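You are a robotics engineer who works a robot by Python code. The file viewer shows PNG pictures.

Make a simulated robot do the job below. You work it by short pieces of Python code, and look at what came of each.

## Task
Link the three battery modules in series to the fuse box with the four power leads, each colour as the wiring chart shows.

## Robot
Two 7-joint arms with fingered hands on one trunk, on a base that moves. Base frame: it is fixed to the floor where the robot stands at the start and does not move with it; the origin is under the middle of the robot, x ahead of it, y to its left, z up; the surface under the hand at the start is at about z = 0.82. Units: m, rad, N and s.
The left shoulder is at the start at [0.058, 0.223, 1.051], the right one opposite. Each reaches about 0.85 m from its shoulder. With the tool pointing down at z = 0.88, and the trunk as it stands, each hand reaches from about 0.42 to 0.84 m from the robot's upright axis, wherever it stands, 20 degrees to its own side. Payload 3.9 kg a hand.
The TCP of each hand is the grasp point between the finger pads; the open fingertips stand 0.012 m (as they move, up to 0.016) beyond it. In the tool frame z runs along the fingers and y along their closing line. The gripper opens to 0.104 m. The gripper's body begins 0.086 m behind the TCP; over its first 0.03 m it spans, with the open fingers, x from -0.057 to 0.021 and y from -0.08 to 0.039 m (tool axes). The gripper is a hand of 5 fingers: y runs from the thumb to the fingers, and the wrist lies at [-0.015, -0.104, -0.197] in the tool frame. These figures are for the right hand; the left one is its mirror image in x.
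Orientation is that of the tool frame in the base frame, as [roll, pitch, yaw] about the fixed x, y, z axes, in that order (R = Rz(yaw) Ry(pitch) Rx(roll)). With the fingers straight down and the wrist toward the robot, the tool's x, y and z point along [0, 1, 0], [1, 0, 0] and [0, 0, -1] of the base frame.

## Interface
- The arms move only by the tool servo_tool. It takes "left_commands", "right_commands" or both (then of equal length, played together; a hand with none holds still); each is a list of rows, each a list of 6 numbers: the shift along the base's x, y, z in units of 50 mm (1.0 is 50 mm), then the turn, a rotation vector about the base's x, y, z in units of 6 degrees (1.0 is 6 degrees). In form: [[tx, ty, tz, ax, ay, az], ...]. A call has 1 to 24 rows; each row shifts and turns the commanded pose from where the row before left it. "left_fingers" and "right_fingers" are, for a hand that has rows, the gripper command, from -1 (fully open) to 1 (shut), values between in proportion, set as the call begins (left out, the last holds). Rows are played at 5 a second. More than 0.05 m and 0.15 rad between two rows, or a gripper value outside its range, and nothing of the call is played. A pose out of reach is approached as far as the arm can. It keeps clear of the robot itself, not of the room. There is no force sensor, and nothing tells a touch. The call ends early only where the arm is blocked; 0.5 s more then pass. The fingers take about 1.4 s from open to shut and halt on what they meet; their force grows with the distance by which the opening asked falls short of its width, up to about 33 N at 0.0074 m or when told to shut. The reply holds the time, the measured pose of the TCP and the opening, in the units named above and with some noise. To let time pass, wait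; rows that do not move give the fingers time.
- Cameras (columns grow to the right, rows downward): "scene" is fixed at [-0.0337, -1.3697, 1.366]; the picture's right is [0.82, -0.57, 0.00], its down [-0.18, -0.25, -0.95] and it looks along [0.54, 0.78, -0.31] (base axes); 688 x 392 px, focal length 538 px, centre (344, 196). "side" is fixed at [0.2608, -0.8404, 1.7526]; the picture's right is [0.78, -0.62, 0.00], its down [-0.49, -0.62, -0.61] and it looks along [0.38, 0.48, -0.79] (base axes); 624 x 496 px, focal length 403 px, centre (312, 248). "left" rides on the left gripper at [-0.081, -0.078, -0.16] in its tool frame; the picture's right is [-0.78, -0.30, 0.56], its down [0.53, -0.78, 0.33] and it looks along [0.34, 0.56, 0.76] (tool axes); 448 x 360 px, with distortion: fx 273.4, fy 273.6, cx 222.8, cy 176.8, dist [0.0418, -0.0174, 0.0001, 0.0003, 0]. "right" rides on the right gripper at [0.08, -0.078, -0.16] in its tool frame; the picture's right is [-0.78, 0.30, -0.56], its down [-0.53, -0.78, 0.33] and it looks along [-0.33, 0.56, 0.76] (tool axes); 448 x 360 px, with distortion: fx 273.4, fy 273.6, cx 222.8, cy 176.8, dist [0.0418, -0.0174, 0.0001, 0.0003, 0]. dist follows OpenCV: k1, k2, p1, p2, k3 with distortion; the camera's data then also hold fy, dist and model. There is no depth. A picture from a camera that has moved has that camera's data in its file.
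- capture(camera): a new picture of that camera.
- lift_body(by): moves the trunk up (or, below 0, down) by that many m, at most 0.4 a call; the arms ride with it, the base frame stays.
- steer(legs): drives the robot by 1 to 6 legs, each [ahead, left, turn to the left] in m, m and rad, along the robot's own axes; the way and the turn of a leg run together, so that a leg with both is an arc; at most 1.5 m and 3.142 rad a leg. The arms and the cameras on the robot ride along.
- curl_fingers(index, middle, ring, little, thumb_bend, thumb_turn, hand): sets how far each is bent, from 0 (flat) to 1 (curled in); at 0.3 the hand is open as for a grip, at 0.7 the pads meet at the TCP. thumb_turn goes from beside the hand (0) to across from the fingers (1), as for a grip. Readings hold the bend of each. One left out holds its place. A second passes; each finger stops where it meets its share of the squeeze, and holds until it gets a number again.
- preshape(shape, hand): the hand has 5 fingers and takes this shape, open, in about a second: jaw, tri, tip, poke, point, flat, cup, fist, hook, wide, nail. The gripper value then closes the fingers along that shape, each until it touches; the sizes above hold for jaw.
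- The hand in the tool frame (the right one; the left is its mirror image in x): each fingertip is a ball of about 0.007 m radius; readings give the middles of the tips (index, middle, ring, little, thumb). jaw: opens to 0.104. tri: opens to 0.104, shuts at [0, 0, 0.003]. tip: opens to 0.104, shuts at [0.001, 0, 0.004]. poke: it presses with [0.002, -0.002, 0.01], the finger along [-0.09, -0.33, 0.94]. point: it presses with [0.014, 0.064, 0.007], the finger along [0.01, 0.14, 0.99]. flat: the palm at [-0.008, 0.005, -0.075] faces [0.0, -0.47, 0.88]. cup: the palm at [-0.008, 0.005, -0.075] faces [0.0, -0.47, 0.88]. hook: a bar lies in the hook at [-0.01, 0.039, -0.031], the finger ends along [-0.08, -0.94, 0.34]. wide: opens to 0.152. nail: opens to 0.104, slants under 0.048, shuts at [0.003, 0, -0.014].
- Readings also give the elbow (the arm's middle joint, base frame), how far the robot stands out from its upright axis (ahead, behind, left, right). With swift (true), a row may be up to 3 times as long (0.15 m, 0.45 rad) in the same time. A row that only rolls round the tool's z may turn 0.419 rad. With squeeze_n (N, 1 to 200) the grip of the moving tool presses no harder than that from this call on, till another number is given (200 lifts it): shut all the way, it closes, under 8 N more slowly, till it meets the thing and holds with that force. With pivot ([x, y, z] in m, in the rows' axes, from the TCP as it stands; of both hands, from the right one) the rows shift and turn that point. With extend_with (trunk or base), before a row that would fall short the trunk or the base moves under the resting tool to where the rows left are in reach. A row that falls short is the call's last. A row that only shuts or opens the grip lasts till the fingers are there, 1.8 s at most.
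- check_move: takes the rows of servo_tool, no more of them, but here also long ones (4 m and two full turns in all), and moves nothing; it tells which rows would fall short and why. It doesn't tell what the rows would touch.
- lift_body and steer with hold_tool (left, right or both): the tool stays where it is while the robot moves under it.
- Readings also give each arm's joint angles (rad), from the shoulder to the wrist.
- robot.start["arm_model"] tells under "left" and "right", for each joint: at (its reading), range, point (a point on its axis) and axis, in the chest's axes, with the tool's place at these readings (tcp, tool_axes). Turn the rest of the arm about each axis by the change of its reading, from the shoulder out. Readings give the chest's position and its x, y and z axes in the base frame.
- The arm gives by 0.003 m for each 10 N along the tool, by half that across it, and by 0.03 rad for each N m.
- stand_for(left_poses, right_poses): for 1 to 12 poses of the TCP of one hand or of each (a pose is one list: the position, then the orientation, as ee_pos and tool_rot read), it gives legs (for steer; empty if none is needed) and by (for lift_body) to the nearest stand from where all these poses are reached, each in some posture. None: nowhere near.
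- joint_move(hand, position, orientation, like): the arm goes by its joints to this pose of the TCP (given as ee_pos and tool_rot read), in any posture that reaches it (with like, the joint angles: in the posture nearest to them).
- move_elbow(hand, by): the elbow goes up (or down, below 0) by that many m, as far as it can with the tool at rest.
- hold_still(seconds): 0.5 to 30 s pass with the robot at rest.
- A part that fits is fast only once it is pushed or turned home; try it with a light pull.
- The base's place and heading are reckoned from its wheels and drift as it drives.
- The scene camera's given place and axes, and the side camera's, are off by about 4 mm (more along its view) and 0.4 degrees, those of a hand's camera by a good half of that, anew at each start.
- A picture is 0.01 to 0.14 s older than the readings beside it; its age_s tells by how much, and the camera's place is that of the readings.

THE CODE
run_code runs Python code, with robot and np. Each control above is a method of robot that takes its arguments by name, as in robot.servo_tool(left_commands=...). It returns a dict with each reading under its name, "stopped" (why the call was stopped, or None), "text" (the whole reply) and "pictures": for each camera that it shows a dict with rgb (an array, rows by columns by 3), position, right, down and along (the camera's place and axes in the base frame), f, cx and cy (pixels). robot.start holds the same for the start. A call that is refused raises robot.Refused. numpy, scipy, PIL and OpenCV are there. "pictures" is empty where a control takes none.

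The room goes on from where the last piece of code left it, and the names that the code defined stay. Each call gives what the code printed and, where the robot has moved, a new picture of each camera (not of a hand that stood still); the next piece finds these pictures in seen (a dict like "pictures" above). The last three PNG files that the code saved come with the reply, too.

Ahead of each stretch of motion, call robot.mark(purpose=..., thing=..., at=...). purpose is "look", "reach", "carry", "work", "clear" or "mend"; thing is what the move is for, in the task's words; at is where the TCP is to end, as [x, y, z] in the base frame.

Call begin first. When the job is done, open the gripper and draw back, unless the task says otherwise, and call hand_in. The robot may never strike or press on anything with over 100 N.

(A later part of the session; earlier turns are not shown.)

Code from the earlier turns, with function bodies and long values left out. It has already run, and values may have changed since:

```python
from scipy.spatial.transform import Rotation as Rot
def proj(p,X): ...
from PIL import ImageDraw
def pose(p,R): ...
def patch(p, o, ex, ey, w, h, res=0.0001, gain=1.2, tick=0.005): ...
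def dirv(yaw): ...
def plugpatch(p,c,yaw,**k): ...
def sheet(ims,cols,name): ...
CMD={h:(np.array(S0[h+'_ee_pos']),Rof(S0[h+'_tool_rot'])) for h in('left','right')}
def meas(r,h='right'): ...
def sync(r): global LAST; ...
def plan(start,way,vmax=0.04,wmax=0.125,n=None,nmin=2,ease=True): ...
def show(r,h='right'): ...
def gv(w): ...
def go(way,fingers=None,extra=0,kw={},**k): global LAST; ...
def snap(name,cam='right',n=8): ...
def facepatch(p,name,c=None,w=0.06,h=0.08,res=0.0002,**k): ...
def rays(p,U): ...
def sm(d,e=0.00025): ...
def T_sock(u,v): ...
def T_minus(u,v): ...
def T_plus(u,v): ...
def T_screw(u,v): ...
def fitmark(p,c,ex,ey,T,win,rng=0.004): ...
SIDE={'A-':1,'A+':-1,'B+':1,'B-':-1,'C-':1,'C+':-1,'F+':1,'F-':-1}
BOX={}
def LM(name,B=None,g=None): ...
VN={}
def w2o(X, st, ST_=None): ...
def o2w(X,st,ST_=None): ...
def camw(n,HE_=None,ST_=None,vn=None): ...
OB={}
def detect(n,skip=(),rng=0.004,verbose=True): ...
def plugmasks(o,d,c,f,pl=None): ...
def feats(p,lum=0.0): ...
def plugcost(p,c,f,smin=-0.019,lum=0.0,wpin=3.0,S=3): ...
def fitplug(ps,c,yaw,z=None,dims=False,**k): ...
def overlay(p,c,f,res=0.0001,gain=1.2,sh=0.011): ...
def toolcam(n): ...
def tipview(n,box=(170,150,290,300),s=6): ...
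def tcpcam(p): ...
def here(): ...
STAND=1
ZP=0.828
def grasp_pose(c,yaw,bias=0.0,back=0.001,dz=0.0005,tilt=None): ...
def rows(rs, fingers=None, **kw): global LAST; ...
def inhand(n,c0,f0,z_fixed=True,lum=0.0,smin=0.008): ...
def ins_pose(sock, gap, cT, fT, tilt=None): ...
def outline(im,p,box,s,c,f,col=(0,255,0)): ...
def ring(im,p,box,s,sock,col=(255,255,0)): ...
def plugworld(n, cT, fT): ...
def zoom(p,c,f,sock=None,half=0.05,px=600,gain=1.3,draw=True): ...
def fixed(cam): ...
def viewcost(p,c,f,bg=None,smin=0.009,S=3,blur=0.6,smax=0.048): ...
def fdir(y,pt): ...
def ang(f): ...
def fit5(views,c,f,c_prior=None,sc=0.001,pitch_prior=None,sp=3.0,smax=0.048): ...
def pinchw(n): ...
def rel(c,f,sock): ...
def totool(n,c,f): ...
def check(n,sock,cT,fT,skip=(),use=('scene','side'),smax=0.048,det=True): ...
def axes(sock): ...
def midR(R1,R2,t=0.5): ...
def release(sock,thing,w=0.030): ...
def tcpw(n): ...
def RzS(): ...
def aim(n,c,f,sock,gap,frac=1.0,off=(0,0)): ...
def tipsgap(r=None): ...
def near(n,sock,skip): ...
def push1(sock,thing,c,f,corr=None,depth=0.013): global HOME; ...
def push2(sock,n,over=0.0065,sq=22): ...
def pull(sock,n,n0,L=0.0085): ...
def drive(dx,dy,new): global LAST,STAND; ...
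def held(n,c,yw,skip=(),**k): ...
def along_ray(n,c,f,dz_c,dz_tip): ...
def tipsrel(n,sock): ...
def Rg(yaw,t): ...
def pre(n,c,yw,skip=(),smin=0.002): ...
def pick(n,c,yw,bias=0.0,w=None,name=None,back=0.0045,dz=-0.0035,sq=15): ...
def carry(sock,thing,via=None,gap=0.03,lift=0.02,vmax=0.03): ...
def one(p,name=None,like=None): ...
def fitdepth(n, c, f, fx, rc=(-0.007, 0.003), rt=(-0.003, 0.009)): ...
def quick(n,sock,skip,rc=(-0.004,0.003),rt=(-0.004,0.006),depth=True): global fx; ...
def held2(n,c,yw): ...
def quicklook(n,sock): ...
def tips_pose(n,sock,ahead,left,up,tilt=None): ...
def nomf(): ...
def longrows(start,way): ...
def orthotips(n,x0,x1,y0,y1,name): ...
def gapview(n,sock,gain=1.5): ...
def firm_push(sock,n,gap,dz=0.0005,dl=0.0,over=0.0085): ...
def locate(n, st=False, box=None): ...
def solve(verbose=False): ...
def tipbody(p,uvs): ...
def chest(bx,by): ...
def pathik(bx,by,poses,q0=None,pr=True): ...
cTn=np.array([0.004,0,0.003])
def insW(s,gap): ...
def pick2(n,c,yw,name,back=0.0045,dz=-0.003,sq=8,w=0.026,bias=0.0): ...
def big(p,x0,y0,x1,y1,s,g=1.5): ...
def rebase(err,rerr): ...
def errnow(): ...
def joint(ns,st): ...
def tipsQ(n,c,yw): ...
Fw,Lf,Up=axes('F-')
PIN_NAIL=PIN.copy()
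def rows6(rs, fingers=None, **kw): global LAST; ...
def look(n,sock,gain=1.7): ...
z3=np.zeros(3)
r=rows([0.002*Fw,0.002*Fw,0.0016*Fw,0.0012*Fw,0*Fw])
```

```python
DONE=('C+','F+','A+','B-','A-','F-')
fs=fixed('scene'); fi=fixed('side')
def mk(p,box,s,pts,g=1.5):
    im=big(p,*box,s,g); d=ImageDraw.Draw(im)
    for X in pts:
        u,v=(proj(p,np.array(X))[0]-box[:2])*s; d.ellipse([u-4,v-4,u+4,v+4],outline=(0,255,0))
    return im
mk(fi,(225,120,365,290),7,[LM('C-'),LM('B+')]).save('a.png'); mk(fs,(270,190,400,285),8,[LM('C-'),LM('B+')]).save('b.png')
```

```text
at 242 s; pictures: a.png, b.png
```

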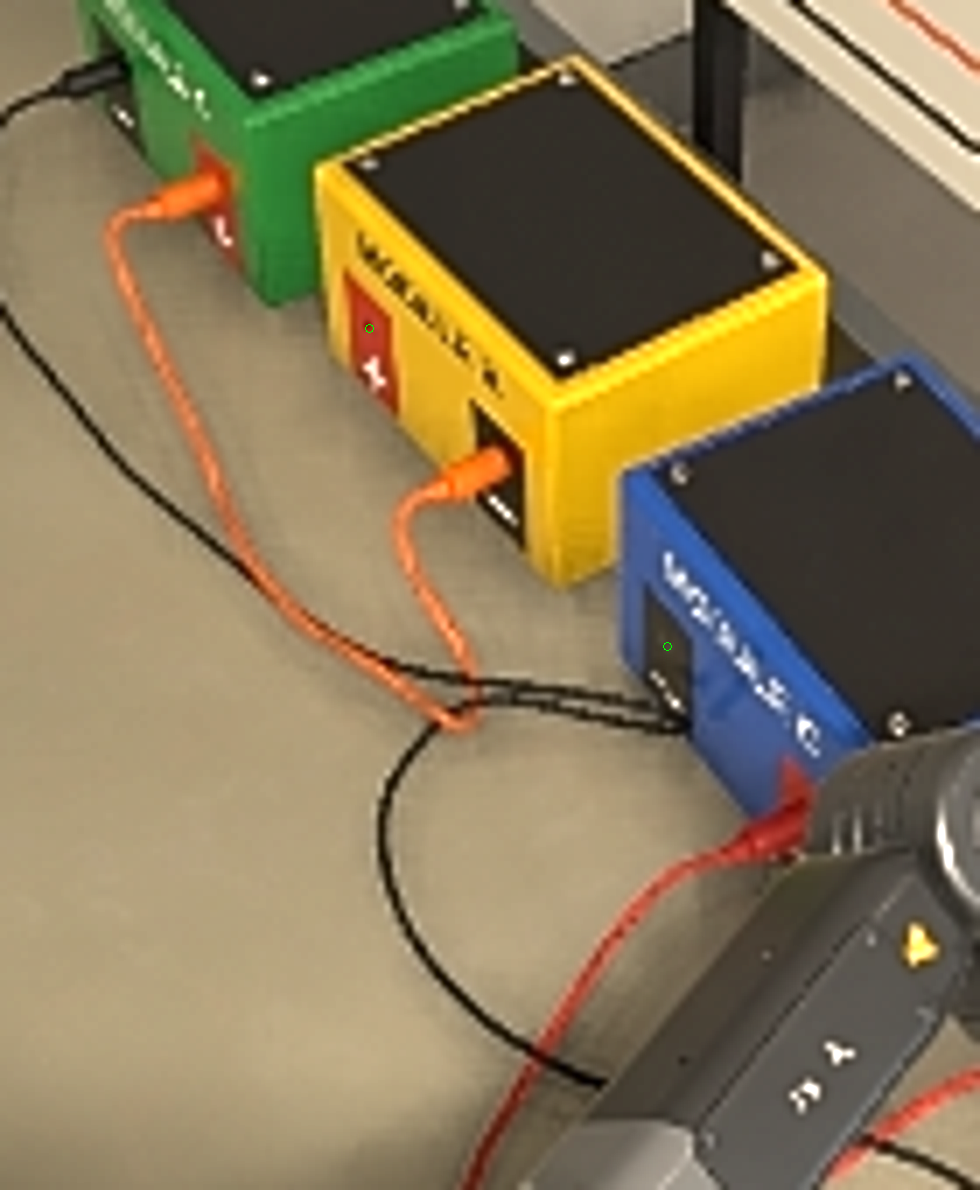

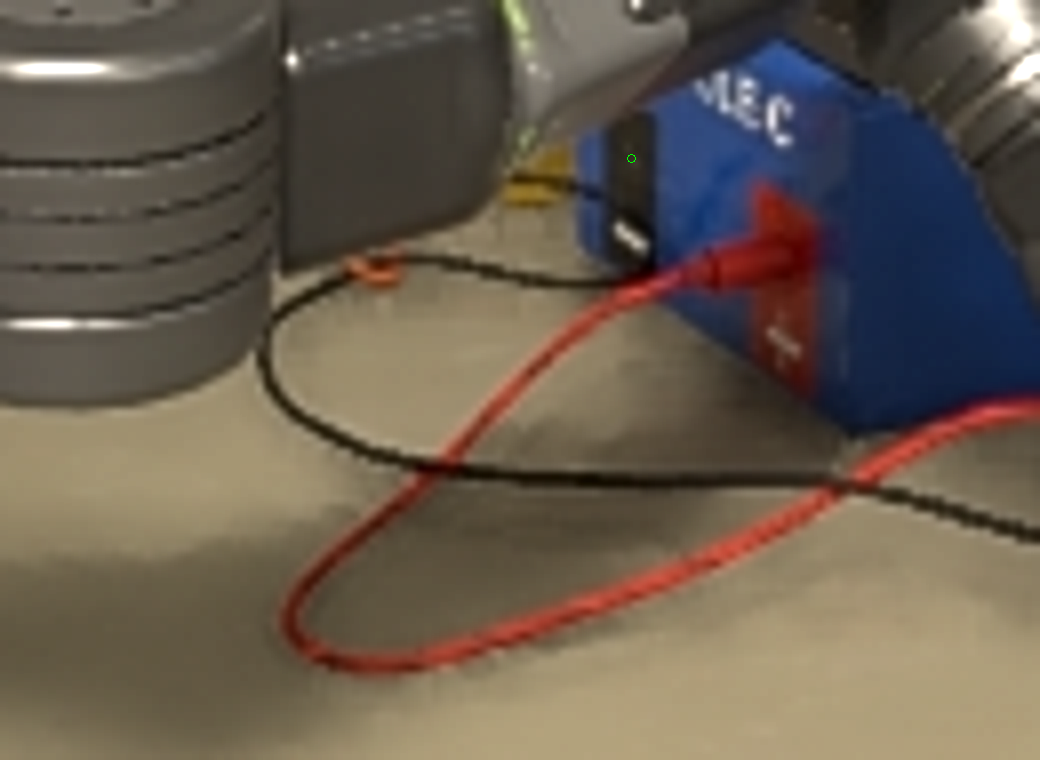

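```python
o2a=np.array([0.7033,-0.7055,ZP]); o2ay=-4.5; o2b=np.array([0.7006,-0.7440,ZP]); o2by=-4.2
p0,R0=CMD['right']
robot.mark(purpose='clear',thing='black lead plug in Fuse-',at=list(map(float,p0-0.02*Fw+0.03*Up)))
r=rows([z3,z3,-0.003*Fw+0.006*Up],fingers=gv(0.028),squeeze_n=12)
gp,gR=grasp_pose(o2a,o2ay,back=0.0045,dz=0.024); gp=gp-[0.001,0.004,0]; gR=Rot.from_rotvec(-np.radians([-0.4,0.55,0.0])).as_matrix()@gR
robot.mark(purpose='reach',thing='first plug of the second orange lead',at=list(map(float,grasp_pose(o2a,o2ay)[0])))
p1=CMD['right'][0]
r=go([(p1-0.012*Fw+0.016*Up-0.004*Lf,R0),(np.array([0.72,-0.64,0.89]),midR(R0,gR,0.6)),(gp,gR)],vmax=0.03,fingers=gv(0.024))
c,yw=pre('r86',o2a,o2ay,skip=tuple(SIDE),smin=-0.01)
fs=fixed('scene'); fi=fixed('side')
mk(fi,(250,160,365,270),8,[LM('C-'),LM('B+')]).save('b.png'); mk(fs,(270,180,400,275),8,[LM('C-'),LM('B+')]).save('c.png')
```

```text
t 243.9 stopped None right [ 0.7702 -0.5735  0.8798] err [-1.   4.5  2.4] rot err [-0.4   0.79  0.09] w 0.0313
  q [1.642, 0.89, -1.429, 1.196, 0.723, -1.6, 2.215] elbow [0.3996, -0.5233, 1.0406] base [0.1184, -0.0544, 0.005] chest [0.1398, -0.0585, 1.0621]
t 246.8 stopped None right [ 0.693  -0.7025  0.8565] err [-1.5  5.1  0.9] rot err [-0.2   0.7  -0.21] w 0.0236
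  q [1.522, 1.255, -1.367, 1.306, 0.777, -1.29, 1.967] elbow [0.2979, -0.5847, 1.0329] base [0.1184, -0.0544, 0.005] chest [0.1386, -0.0601, 1.0609]
r86 
plug [ 0.7043 -0.7015  0.828 ] -3.6312226691587606 shift [0.9553 4.0118 0.    ]
at 247 s; pictures: scene, right, side, a.png, b.png, c.png
```

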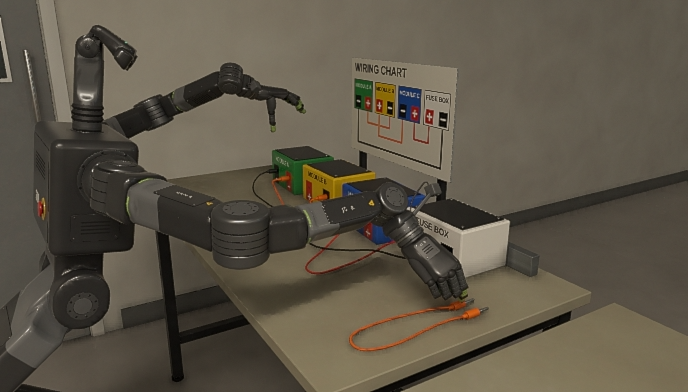

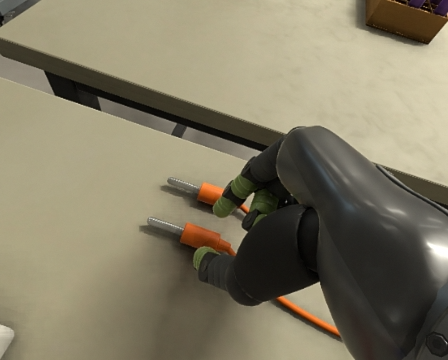

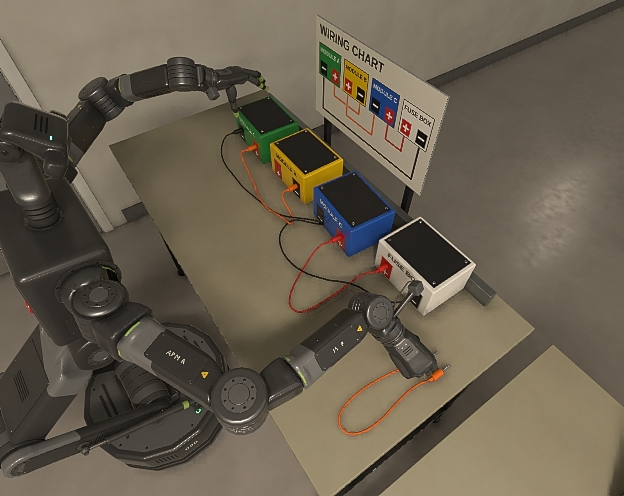

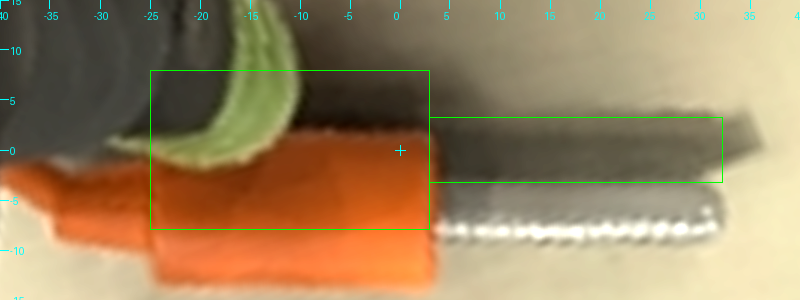

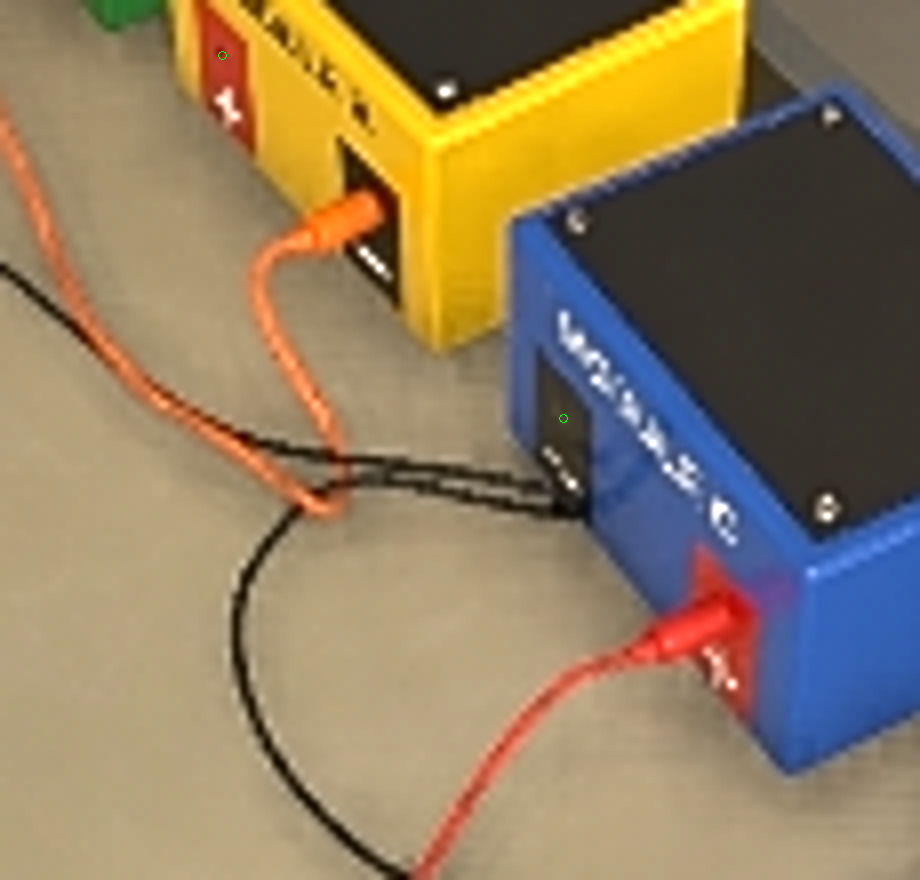

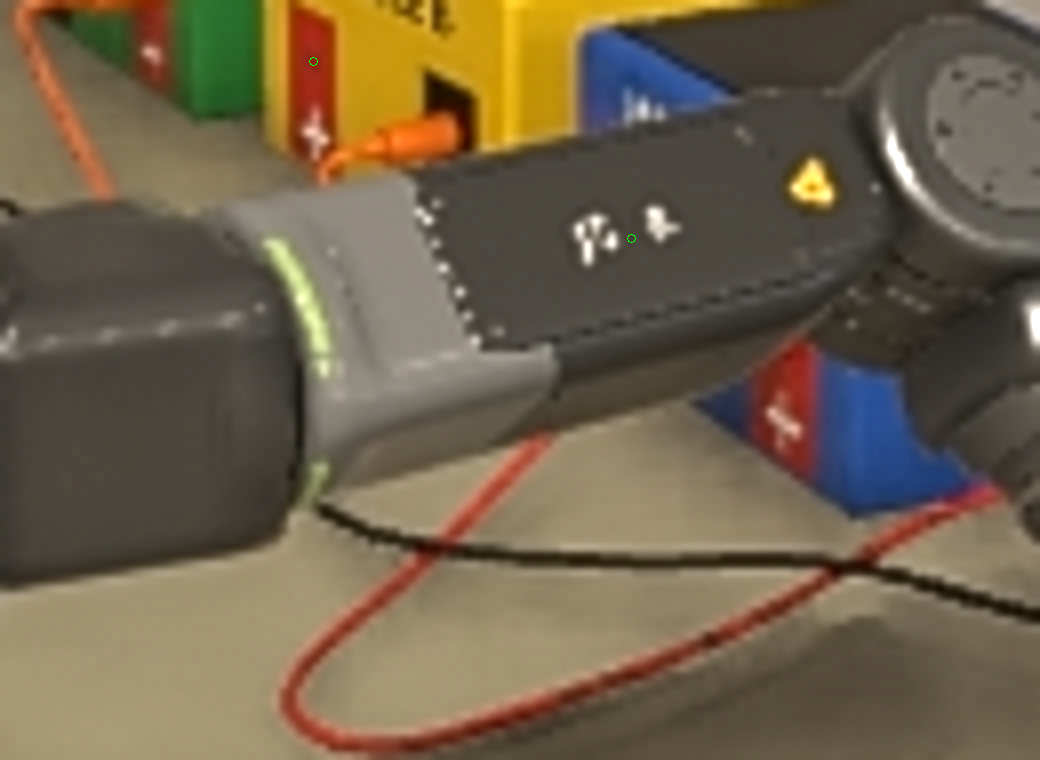

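```python
c,yw=fitplug([camw('r86')],o2a,o2ay,z=ZP,smin=-0.008); print(c,yw)
cb,ywb=fitplug([camw('r86')],o2b,o2by,z=ZP,smin=0.003); print(cb,ywb)
sheet([overlay(camw('r86'),c,yw,gain=1.3),overlay(camw('r86'),cb,ywb,gain=1.3)],1,'a.png')
def tri(uvs,l):
    d=rays(fi,np.array(l,float)); n=np.cross(d[0],d[1]); out=[]
    for r_ in rays(fs,np.array(uvs,float)):
        X=fs['position']+r_*((fi['position']-fs['position'])@n)/(r_@n); Fc=dirv(BOX['C'][2]); D=X-LM('C-'); out.append((X.round(3),(np.array([D@Fc,D@dirv(BOX['C'][2]+90),D[2]])*1e3).round(0)))
    return out
for l in([(291.3,217.1),(317.5,221.3)],[(297,220),(322.5,224.3)]):
    print('top',tri([(335,212.5),(342.5,213.4),(345.6,214.6)],l)); print('low',tri([(320,222.5),(340,225.5),(350,224.6)],l))
```

```text
[ 0.7042 -0.7076  0.828 ] -4.3152890145359315
[ 0.7012 -0.745   0.828 ] -9.982712515951642
top [(array([ 0.74 , -0.211,  0.871]), array([-47.,  -9.,   2.])), (array([ 0.754, -0.227,  0.87 ]), array([-31., -23.,   2.])), (array([ 0.761, -0.231,  0.866]), array([-23., -26.,  -2.]))]
low [(array([ 0.737, -0.137,  0.819]), array([-60.,  64., -49.])), (array([ 0.777, -0.18 ,  0.815]), array([-15.,  27., -54.])), (array([ 0.791, -0.209,  0.824]), array([  4.,  -0., -45.]))]
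top [(array([ 0.733, -0.221,  0.875]), array([-53., -20.,   7.])), (array([ 0.747, -0.237,  0.875]), array([-37., -34.,   6.])), (array([ 0.754, -0.241,  0.871]), array([-29., -37.,   2.]))]
low [(array([ 0.73 , -0.148,  0.824]), array([-66.,  52., -45.])), (array([ 0.77 , -0.191,  0.82 ]), array([-20.,  15., -49.])), (array([ 0.784, -0.22 ,  0.829]), array([ -3., -12., -40.]))]
at 247 s; pictures: a.png
```

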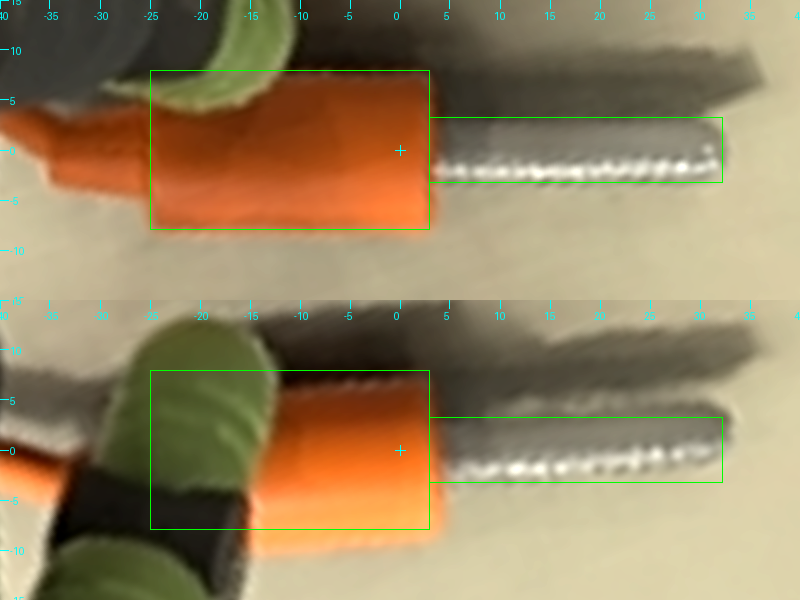

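```python
Fc,Lc,Up=axes('C-')
ipn,iRn=ins_pose('C-',0.008,cTn,nomf())
tst=[(np.array([0.66,-0.66,0.90]),Rg(0,26)),(np.array([0.65,-0.45,0.905]),Rg(0,26)),(ipn+[-0.02,-0.04,0.035],iRn),(ipn,iRn),ins_pose('C-',-0.037,cTn,nomf())]
t=robot.check_move(right_commands=longrows(CMD['right'],tst))['text']; print(t)
pathik(0.1184,-0.0544,[(str(i),w) for i,w in enumerate(tst)])
```

```text
every row is in reach
right fingertips at the last pose, as now bent (base frame): [[0.772, -0.219, 0.867], [0.746, -0.192, 0.909], [0.728, -0.187, 0.91], [0.715, -0.184, 0.911], [0.777, -0.181, 0.868]]
(0.1184, -0.0544) 0 e0.000 m0.61(j6) | 1 e0.000 m0.29(j6) | 2 e0.000 m0.03(j7) | 3 e0.000 m0.04(j7) | 4 e0.000 m0.19(j7)
at 247 s; pictures: scene, side
```

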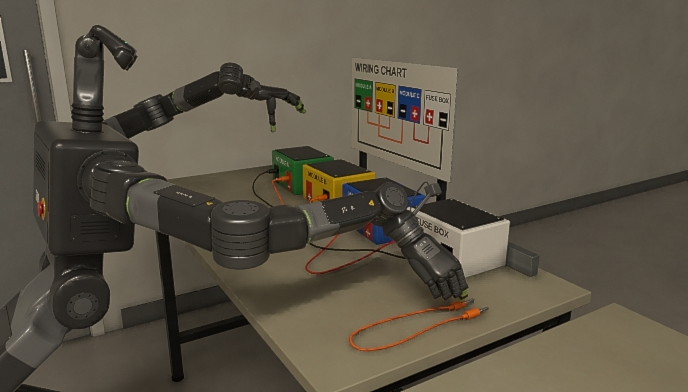

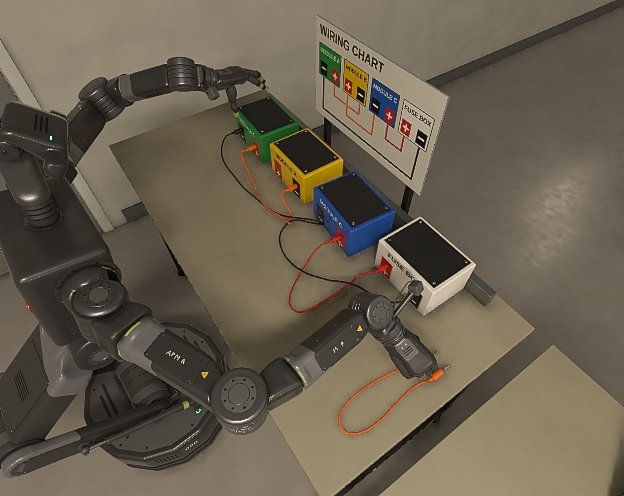

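```python
def insT(s,gap,t): return ins_pose(s,gap,cTn,np.array([np.cos(np.radians(t)),0,np.sin(np.radians(t))]),tilt=t)
for bx,by in((0.1184,-0.0544),(0.11,0.0),(0.11,0.04),(0.11,0.08)):
    for t in(21,26,32):
        print(t,end=' '); pathik(bx,by,[('pick',grasp_pose(o2a,o2ay,tilt=t)),('m',(np.array([0.66,-0.45,0.9]),Rg(-4,t))),('above',(insT('C-',0.015,t)[0]+[0,0,0.03],insT('C-',0.015,t)[1])),('entry',insT('C-',0.008,t)),('home',insT('C-',-0.037,t))])
print('B+')
for bx,by in((0.11,0.15),(0.11,0.2),(0.11,0.27),(0.11,0.35),(0.12,0.45)):
    for t in(8,13,21,26):
        print(t,end=' '); pathik(bx,by,[('m',(np.array([0.66,by-0.45,0.9]),Rg(-4,t))),('entry',insT('B+',0.008,t)),('home',insT('B+',-0.037,t))])
```

```text
21 (0.1184, -0.0544) pick e0.000 m0.73(j6) | m e0.000 m0.29(j6) | above e0.000 m0.13(j7) | entry e0.000 m0.12(j7) | home e0.000 m0.29(j7)
26 (0.1184, -0.0544) pick e0.000 m0.80(j6) | m e0.000 m0.29(j6) | above e0.000 m0.03(j7) | entry e0.000 m0.04(j7) | home e0.000 m0.19(j7)
32 (0.1184, -0.0544) pick e0.000 m0.88(j6) | m e0.000 m0.29(j6) | above e0.000 m0.00(j7) | entry e0.000 m0.00(j7) | home e0.000 m0.12(j7)
21 (0.11, 0.0) pick e0.000 m0.80(j4) | m e0.000 m0.29(j6) | above e0.000 m0.19(j7) | entry e0.000 m0.19(j7) | home e0.000 m0.33(j6)
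26 (0.11, 0.0) pick e0.000 m0.90(j4) | m e0.000 m0.29(j6) | above e0.000 m0.11(j7) | entry e0.000 m0.11(j7) | home e0.000 m0.26(j7)
32 (0.11, 0.0) pick e0.000 m1.00(j4) | m e0.000 m0.30(j6) | above e0.000 m0.03(j7) | entry e0.000 m0.06(j7) | home e0.000 m0.19(j7)
21 (0.11, 0.04) pick e0.000 m0.50(j4) | m e0.000 m0.30(j6) | above e0.000 m0.24(j7) | entry e0.000 m0.23(j7) | home e0.000 m0.34(j6)
26 (0.11, 0.04) pick e0.000 m0.65(j4) | m e0.000 m0.30(j6) | above e0.000 m0.16(j7) | entry e0.000 m0.16(j7) | home e0.000 m0.30(j7)
32 (0.11, 0.04) pick e0.000 m0.78(j4) | m e0.000 m0.36(j6) | above e0.000 m0.09(j7) | entry e0.000 m0.11(j7) | home e0.000 m0.23(j7)
21 (0.11, 0.08) pick e0.011 m0.11(j4) | m e0.000 m0.32(j6) | above e0.000 m0.29(j6) | entry e0.000 m0.29(j7) | home e0.000 m0.36(j6)
26 (0.11, 0.08) pick e0.003 m0.14(j4) | m e0.000 m0.38(j6) | above e0.000 m0.22(j7) | entry e0.000 m0.22(j7) | home e0.000 m0.34(j6)
32 (0.11, 0.08) pick e0.000 m0.42(j4) | m e0.000 m0.45(j6) | above e0.000 m0.15(j7) | entry e0.000 m0.17(j7) | home e0.000 m0.28(j7)
B+
8 (0.11, 0.15) m e0.000 m0.29(j6) | entry e0.000 m0.30(j6) | home e0.000 m0.21(j2)
13 (0.11, 0.15) m e0.000 m0.29(j6) | entry e0.000 m0.30(j6) | home e0.000 m0.30(j2)
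21 (0.11, 0.15) m e0.000 m0.29(j6) | entry e0.000 m0.24(j7) | home e0.000 m0.34(j6)
26 (0.11, 0.15) m e0.000 m0.29(j6) | entry e0.000 m0.15(j7) | home e0.000 m0.31(j7)
8 (0.11, 0.2) m e0.000 m0.29(j6) | entry e0.000 m0.30(j6) | home e0.000 m0.32(j6)
13 (0.11, 0.2) m e0.000 m0.29(j6) | entry e0.000 m0.30(j6) | home e0.000 m0.34(j6)
21 (0.11, 0.2) m e0.000 m0.29(j6) | entry e0.000 m0.26(j7) | home e0.000 m0.35(j6)
26 (0.11, 0.2) m e0.000 m0.29(j6) | entry e0.000 m0.18(j7) | home e0.000 m0.32(j7)
8 (0.11, 0.27) m e0.000 m0.29(j6) | entry e0.000 m0.30(j6) | home e0.000 m0.34(j6)
13 (0.11, 0.27) m e0.000 m0.29(j6) | entry e0.000 m0.30(j6) | home e0.000 m0.35(j6)
21 (0.11, 0.27) m e0.000 m0.29(j6) | entry e0.000 m0.30(j6) | home e0.000 m0.37(j6)
26 (0.11, 0.27) m e0.000 m0.29(j6) | entry e0.000 m0.25(j7) | home e0.000 m0.35(j6)
8 (0.11, 0.35) m e0.000 m0.29(j6) | entry e0.000 m0.30(j6) | home e0.000 m0.36(j6)
13 (0.11, 0.35) m e0.000 m0.29(j6) | entry e0.000 m0.30(j6) | home e0.000 m0.37(j6)
21 (0.11, 0.35) m e0.000 m0.29(j6) | entry e0.000 m0.30(j6) | home e0.000 m0.38(j6)
26 (0.11, 0.35) m e0.000 m0.29(j6) | entry e0.000 m0.30(j6) | home e0.000 m0.38(j6)
8 (0.12, 0.45) m e0.000 m0.29(j6) | entry e0.000 m0.40(j6) | home e0.000 m0.46(j6)
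13 (0.12, 0.45) m e0.000 m0.29(j6) | entry e0.000 m0.40(j6) | home e0.000 m0.47(j6)
21 (0.12, 0.45) m e0.000 m0.29(j6) | entry e0.000 m0.40(j6) | home e0.000 m0.47(j6)
26 (0.12, 0.45) m e0.000 m0.29(j6) | entry e0.000 m0.39(j6) | home e0.000 m0.47(j6)
at 247 s; pictures: none, as the robot has not moved
```

```python
TILT=25
for t in(19,25):
    tst=[(np.array([0.66,-0.66,0.90]),Rg(0,t)),(np.array([0.65,-0.45,0.905]),Rg(0,t)),(insT('C-',0.015,t)[0]+[0,0,0.03],insT('C-',0.015,t)[1]),insT('C-',0.008,t),insT('C-',-0.037,t)]
    print(robot.check_move(right_commands=longrows(CMD['right'],tst))['text'][:200])
gp,gR=grasp_pose(c,yw,bias=0.0003,back=0.0045,dz=-0.003)
err=w2o(tcpw('r86')[0],STAND)-CMD['right'][0]; err[2]=0; print(err); gp=gp-err; gR=Rot.from_rotvec(-np.radians([-0.3,0.6,-0.1])).as_matrix()@gR
r=go([(gp+[0,0,0.014],gR),(gp,gR)],vmax=0.012,fingers=gv(0.0225)); print(r['right_fingertips'][0],r['right_fingertips'][4])
p=snap('r87',n=2); p['stand']=STAND; VN['r87']=np.zeros(6); print(tipsQ('r87',c,yw)); overlay(camw('r87'),c,yw,gain=1.3).save('a.png')
```

```text
every row is in reach
right fingertips at the last pose, as now bent (base frame): [[0.772, -0.219, 0.868], [0.751, -0.193, 0.913], [0.733, -0.187, 0.916], [0.72, -0.185, 0.918], [0.777, -0.18, 0.868]
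every row is in reach
right fingertips at the last pose, as now bent (base frame): [[0.772, -0.219, 0.867], [0.746, -0.192, 0.91], [0.729, -0.187, 0.911], [0.715, -0.184, 0.912], [0.777, -0.18, 0.868]
[-0.0018  0.0043  0.    ]
t 248.0 stopped None right [ 0.698  -0.7045  0.8325] err [-0.3  5.2  3.9] rot err [-0.54  0.52 -0.01] w 0.0223
  q [1.536, 1.232, -1.452, 1.26, 0.789, -1.225, 1.983] elbow [0.3038, -0.5839, 1.0307] base [0.1184, -0.0544, 0.005] chest [0.1382, -0.0575, 1.0608]
[-0.0006, 0.0189, 0.0044] [-0.0003, -0.019, 0.003]
[array([ -2.9, -17.9,  -1.1]), array([-3.4, 20. ,  0.2])]
at 248 s; pictures: scene, right, side, a.png
```

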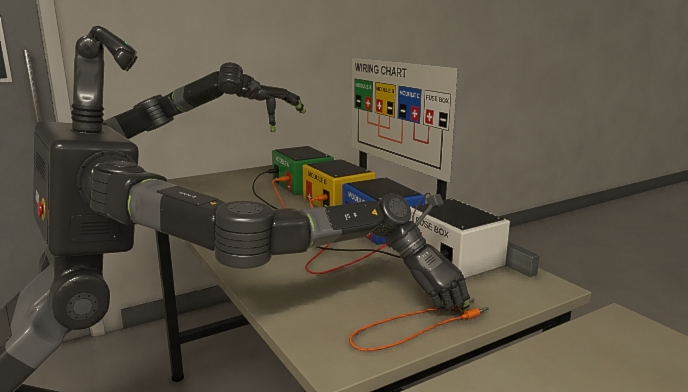

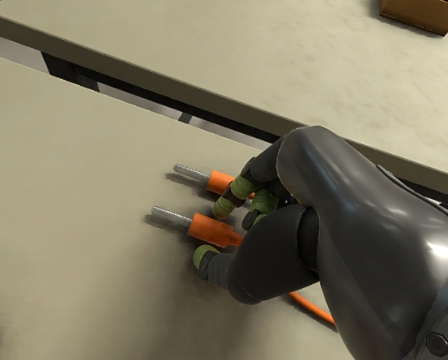

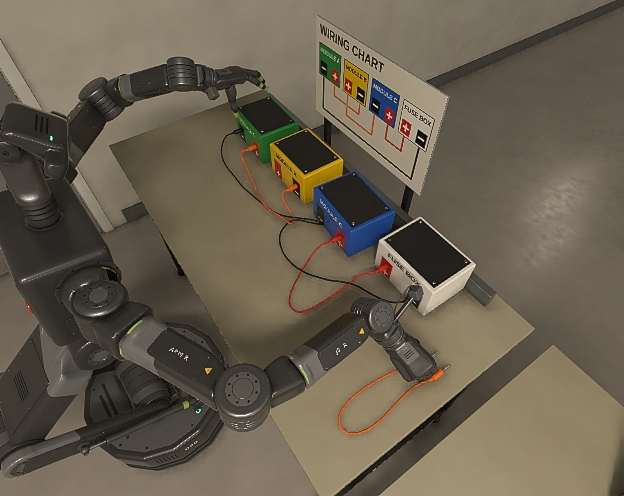

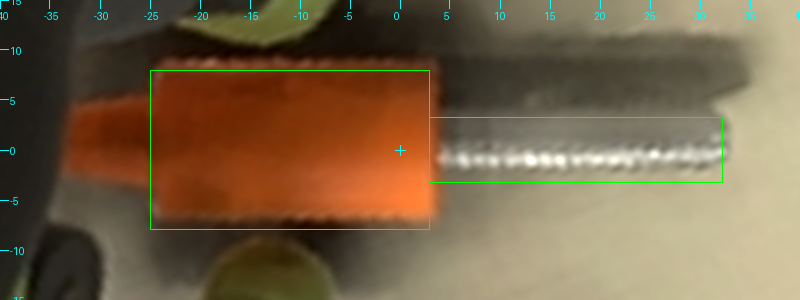

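```python
r=rows([[0,0,-0.0003]]+[z3]*4,fingers=1.0,squeeze_n=7.5); print(r['right_fingertips'][0],r['right_fingertips'][4],tipsgap())
```

```text
t 249.6 stopped None right [ 0.7    -0.7042  0.8331] err [1.7 5.5 4.8] rot err [-0.49  0.52  0.02] w 0.0081
  q [1.536, 1.23, -1.45, 1.258, 0.791, -1.227, 1.983] elbow [0.3057, -0.5833, 1.0338] base [0.1184, -0.0544, 0.005] chest [0.1382, -0.0573, 1.0608]
[0.0011, 0.0094, 0.0042] [0.0007, -0.0153, 0.003] 0.024732367456432473
at 250 s; pictures: scene, right, side
```

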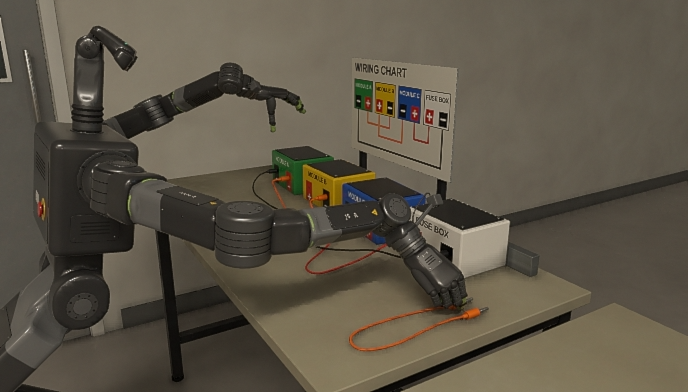

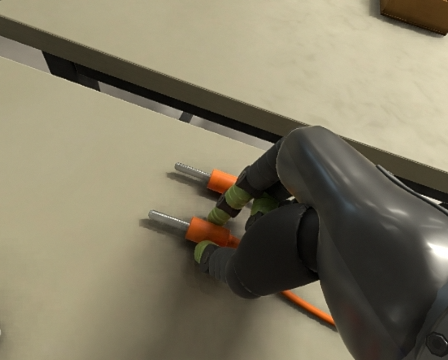

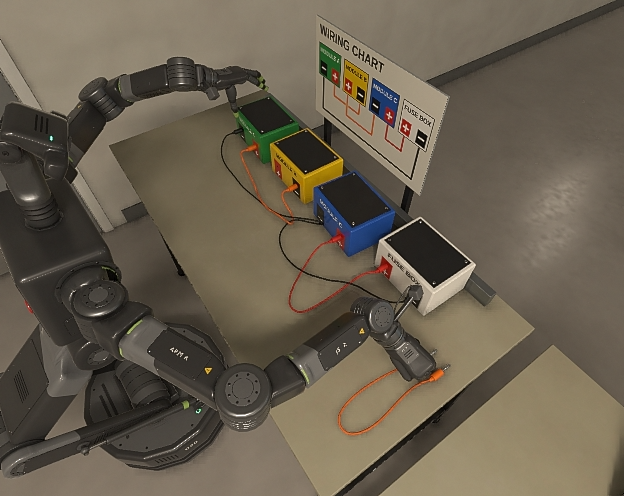

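```python
one(seen['right'],'r88'); VN['r88']=np.zeros(6)
c2,yw2=fitplug([camw('r88')],c+0.001*dirv(yw+90),yw,z=ZP,smin=0.002)
cT,fT=totool('r88',c2,dirv(yw2)); print(c2,yw2,cT,fT,tipsQ('r88',c2,yw2)); overlay(toolcam('r88'),cT,fT,gain=1.3).save('a.png')
```

```text
[ 0.7058 -0.7025  0.828 ] -5.048638159150263 [ 0.0026 -0.0029  0.0068] [0.905 0.015 0.425] [array([ -2.3, -12.3,   1.7]), array([-3.5, 12.4,  2.7])]
at 250 s; pictures: a.png
```

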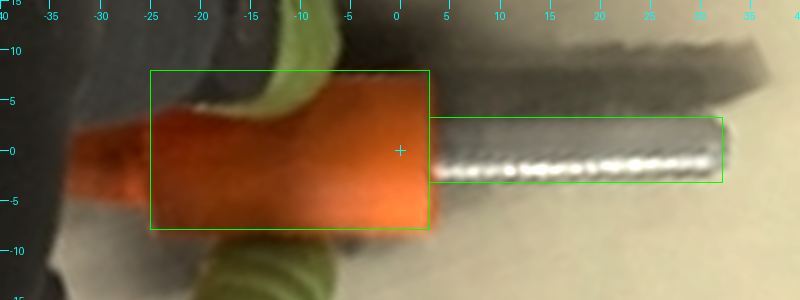

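```python
TILT=26
robot.mark(purpose='carry',thing='first plug of the second orange lead: clear of its neighbour',at=list(map(float,CMD['right'][0]+[-0.012,0.03,0])))
r=rows([[-0.002,0.004,0.005],[-0.005,0.013,0.0005],[-0.005,0.013,-0.001],[0,0,-0.001]]); print(tipsgap())
robot.mark(purpose='reach',thing='first plug of the second orange lead',at=list(map(float,CMD['right'][0])))
r=rows([z3,z3,[0,0,0.01],[0,0,0.014]],fingers=gv(0.028))
r=robot.preshape(shape='nail',hand='right'); LAST=r; PIN=PIN_NAIL.copy()
c=c2+[-0.012,0.030,0]; yw=yw2
gp,gR=grasp_pose(c,yw,back=0.0055,dz=0.019); gp=gp-[0,0.0045,0]; gR=Rot.from_rotvec(-np.radians([-0.45,0.55,0])).as_matrix()@gR
r=go([(gp,gR)],n=5,fingers=gv(0.027))
p=snap('r89',n=4); p['stand']=STAND; VN['r89']=np.zeros(6)
c,yw=fitplug([camw('r89')],c,yw,z=ZP,smin=-0.008); print(c,yw,tipsQ('r89',c,yw)); overlay(camw('r89'),c,yw,gain=1.3).save('a.png')
```

```text
t 250.6 stopped None right [ 0.6866 -0.6749  0.8345] err [0.3 4.8 2.7] rot err [-0.59  0.64  0.08] w 0.0103
  q [1.525, 1.271, -1.442, 1.414, 0.763, -1.309, 2.066] elbow [0.2949, -0.5847, 1.0344] base [0.1184, -0.0544, 0.005] chest [0.1397, -0.0603, 1.0597]
0.02694884042032236
t 252.7 stopped None right [ 0.6859 -0.6762  0.8578] err [-0.4  3.5  2. ] rot err [-0.59  0.69  0.2 ] w 0.0304
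  q [1.559, 1.274, -1.414, 1.417, 0.777, -1.356, 2.021] elbow [0.2924, -0.5912, 1.0382] base [0.1184, -0.0544, 0.005] chest [0.1395, -0.0604, 1.0597]
t 255.1 stopped None right [ 0.6909 -0.6697  0.8341] err [0.4 5.6 1. ] rot err [-0.52  0.66 -0.02] w 0.031
  q [1.508, 1.255, -1.421, 1.415, 0.747, -1.323, 2.1] elbow [0.2974, -0.5817, 1.0299] base [0.1184, -0.0544, 0.005] chest [0.1396, -0.0603, 1.0597]
[ 0.6919 -0.6756  0.828 ] -2.9263125166285153 [array([ -4.7, -16.9,  20. ]), array([-3.9, 28. , 20.8])]
at 255 s; pictures: scene, right, side, a.png
```

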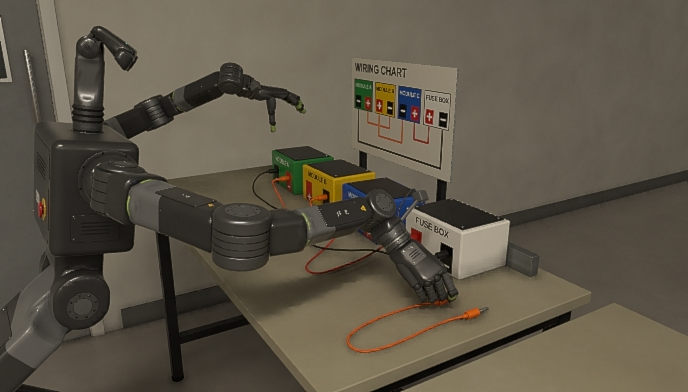

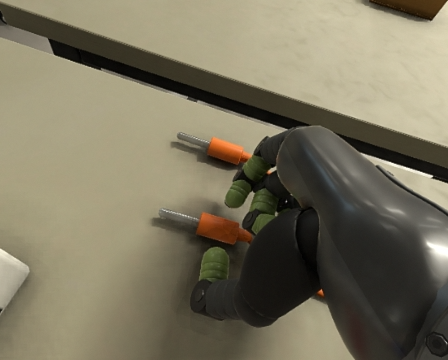

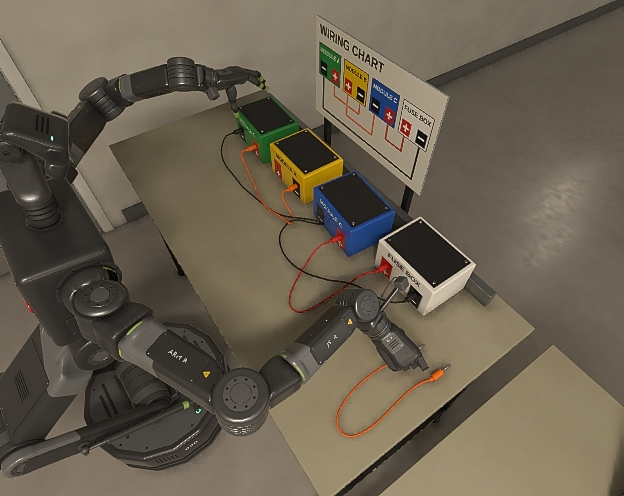

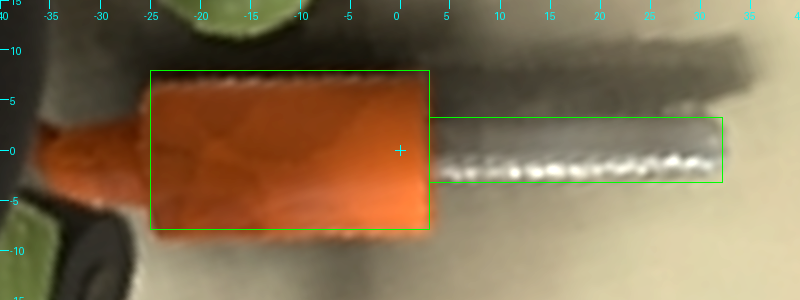

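```python
c=c-0.0005*dirv(yw+90); yw=-2.5
gp,gR=grasp_pose(c,yw,back=0.0058,dz=-0.002,bias=-0.0012)
err=w2o(tcpw('r89')[0],STAND)-CMD['right'][0]; err[2]=0; print(err); gp=gp-err; gR=Rot.from_rotvec(-np.radians([-0.5,0.6,0])).as_matrix()@gR
r=go([(gp+[0,0,0.014],gR),(gp,gR)],vmax=0.008)
r=rows([z3]*5,fingers=1.0,squeeze_n=7); print(r['right_fingertips'][0],r['right_fingertips'][4],tipsgap())
p=snap('r90',n=3); p['stand']=STAND; VN['r90']=np.zeros(6); print(tipsQ('r90',c,yw))
cT=np.array([0.0095,-0.0025,-0.0156]); fT=np.array([0.976,0.0085,0.217]); c0,f0=plugworld('r90',cT,fT)
c2,f2=fit5([(camw('r90'),None,0.006)],c0,f0,sc=0.001,sp=0.7); print(totool('r90',c2,f2),c2,ang(f2))
fs=fixed('scene'); fi=fixed('side'); fx={'scene':fs,'side':fi}
sheet([zoom(q,c2,f2,None,half=0.045,draw=dr) for q in(camw('r90'),fs,fi) for dr in(False,True)],2,'a.png'); overlay(camw('r90'),c2,f2,gain=1.3).save('b.png')
```

```text
[-0.0001  0.0056  0.    ]
t 256.5 stopped None right [ 0.6909 -0.6759  0.8146] err [2.6 5.4 2.5] rot err [-0.46  0.76 -0.28] w 0.0274
  q [1.464, 1.267, -1.428, 1.396, 0.747, -1.237, 2.086] elbow [0.2942, -0.5842, 1.0268] base [0.1184, -0.0544, 0.005] chest [0.1387, -0.0584, 1.0608]
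t 258.4 stopped None right [ 0.6896 -0.6773  0.8134] err [1.3 4.  1.3] rot err [-0.57  0.76 -0.28] w 0.0102
  q [1.463, 1.267, -1.428, 1.396, 0.745, -1.237, 2.086] elbow [0.2942, -0.5842, 1.0268] base [0.1184, -0.0544, 0.005] chest [0.1388, -0.0584, 1.0607]
[0.0043, 0.0107, -0.0133] [0.0036, -0.014, -0.0148] 0.02475540345056004
[array([ -2.7, -13.1,  -0.5]), array([-3.9, 11.6,  0.5])]
(array([ 0.0091, -0.0044, -0.0157]), array([0.9747, 0.0579, 0.2158])) [ 0.6926 -0.6741  0.8318] (np.float64(-6.202749393743152), np.float64(13.368009503373699))
at 258 s; pictures: scene, right, side, a.png, b.png
```

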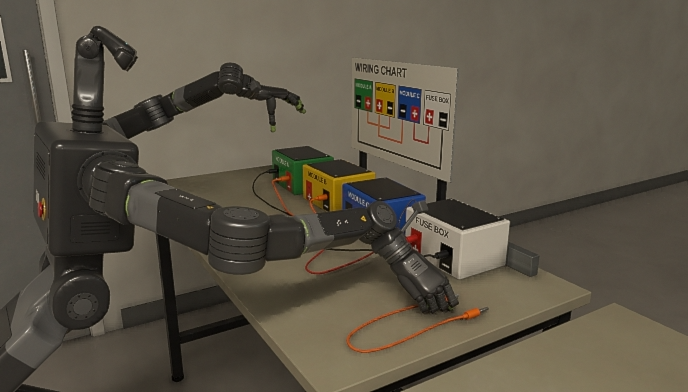

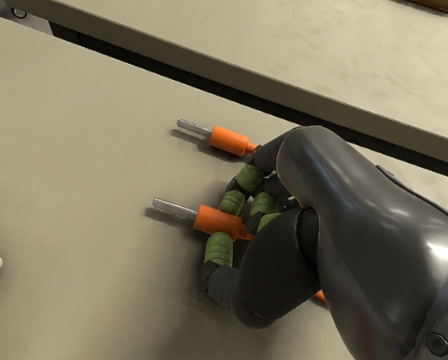

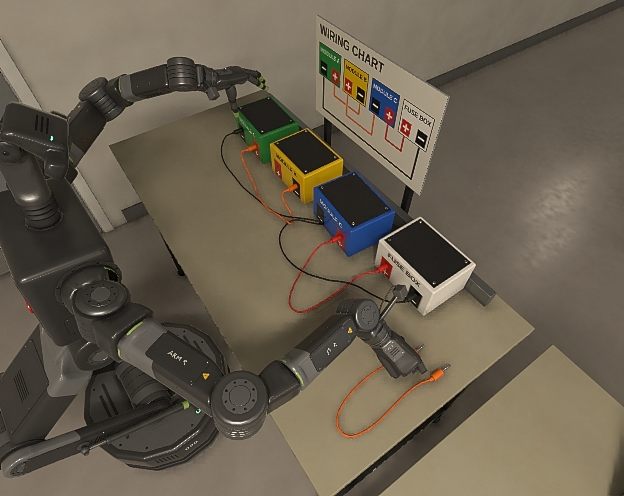

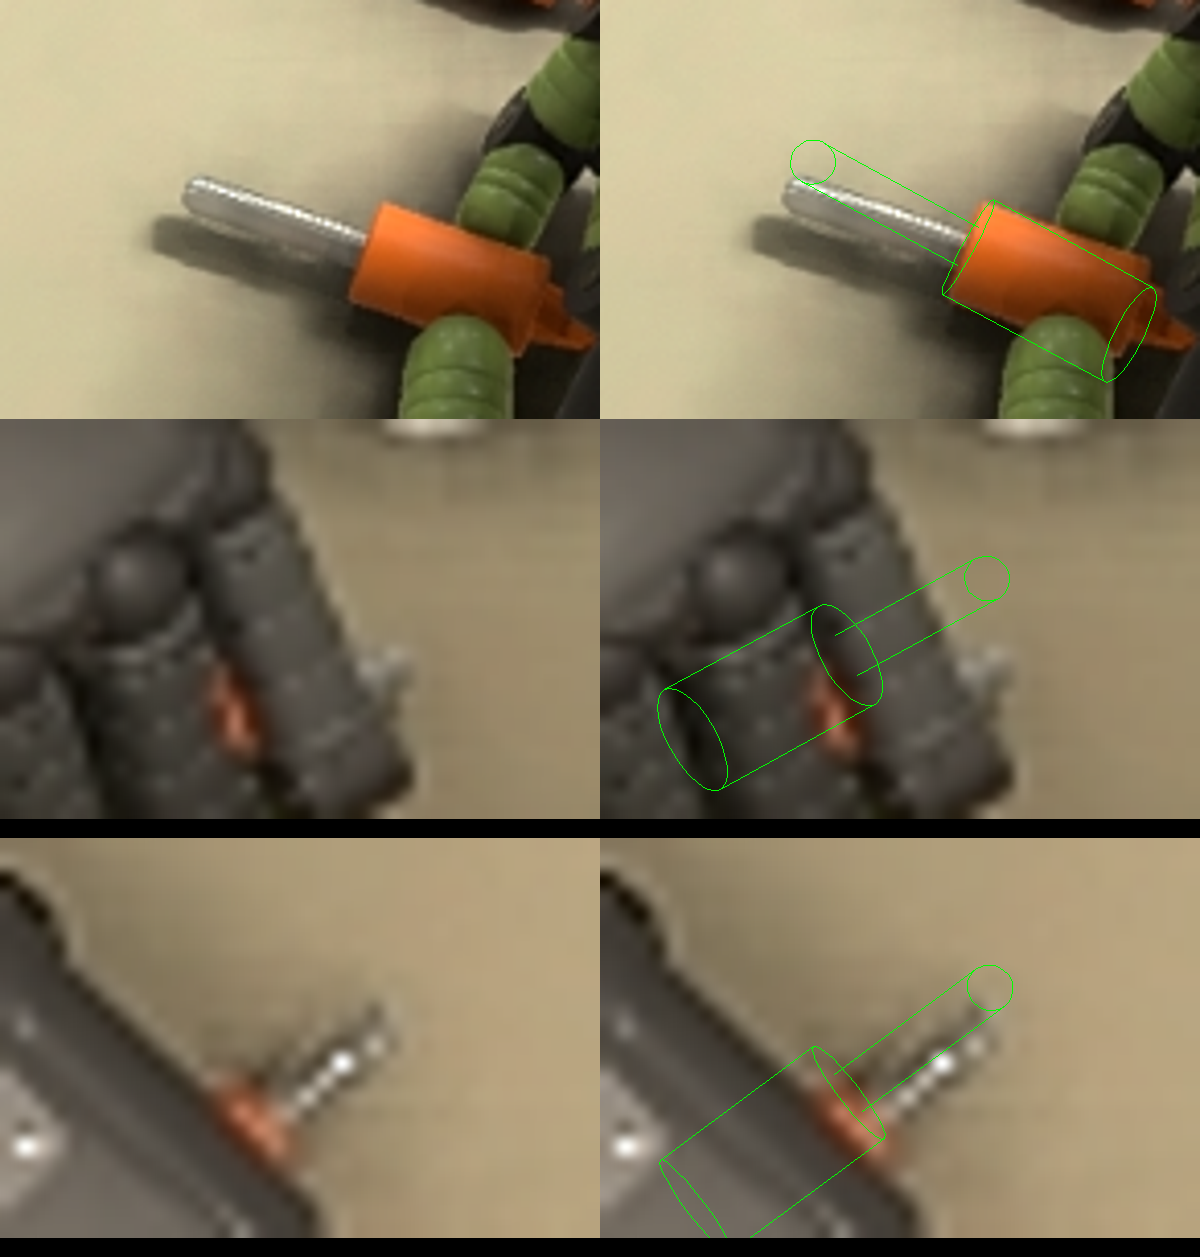

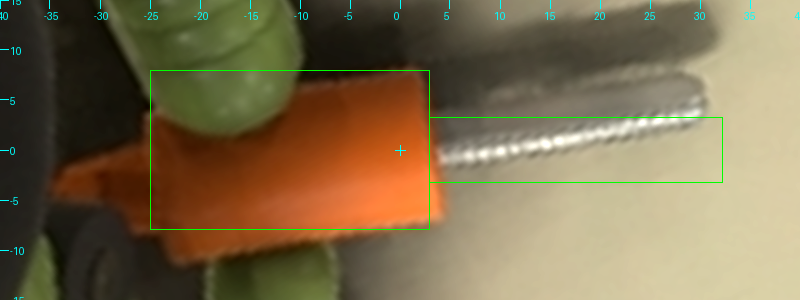

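```python
r=rows([z3,z3,[-0.001,0,-0.002],[-0.0008,0,-0.0015]],fingers=gv(0.024))
p=snap('r91',n=1); p['stand']=STAND; VN['r91']=np.zeros(6); print(tipsQ('r91',c,yw),r['right_fingertips'][0],r['right_fingertips'][4])
r=rows([z3]*5,fingers=1.0,squeeze_n=7); print(r['right_fingertips'][0],r['right_fingertips'][4],tipsgap())
p=snap('r92',n=3); p['stand']=STAND; VN['r92']=np.zeros(6); print(tipsQ('r92',c,yw))
c0,f0=np.r_[c[:2],ZP],dirv(yw)
fs=fixed('scene'); fi=fixed('side'); fx={'scene':fs,'side':fi}
sheet([zoom(q,c0,f0,None,half=0.045,draw=dr) for q in(camw('r92'),fs,fi) for dr in(False,True)],2,'a.png'); sheet([overlay(camw(n),c0,f0,gain=1.3) for n in('r90','r91','r92')],1,'b.png')
```

```text
t 260.5 stopped None right [ 0.6863 -0.677   0.8132] err [-0.2  4.3  4.6] rot err [-0.58  0.54 -0.33] w 0.0254
  q [1.457, 1.272, -1.428, 1.4, 0.744, -1.232, 2.089] elbow [0.2901, -0.5867, 1.0233] base [0.1184, -0.0544, 0.005] chest [0.1383, -0.0581, 1.0608]
[array([ -7.1, -22. ,  -0.7]), array([-7.9, 16.5,  0.4])] [0.0033, 0.0192, -0.0144] [0.0028, -0.0193, -0.0158]
t 262.6 stopped None right [ 0.6866 -0.6765  0.8129] err [0.1 4.8 4.3] rot err [-0.69  0.54 -0.44] w 0.0116
  q [1.457, 1.271, -1.428, 1.4, 0.742, -1.234, 2.091] elbow [0.2937, -0.5872, 1.0272] base [0.1184, -0.0544, 0.005] chest [0.1384, -0.058, 1.0608]
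[0.0037, 0.012, -0.0134] [0.0036, -0.0139, -0.0152] 0.025962665502601998
[array([ -5.4, -13.6,  -0.9]), array([-6. , 12.3,  0.6])]
at 263 s; pictures: scene, side, a.png, b.png
```

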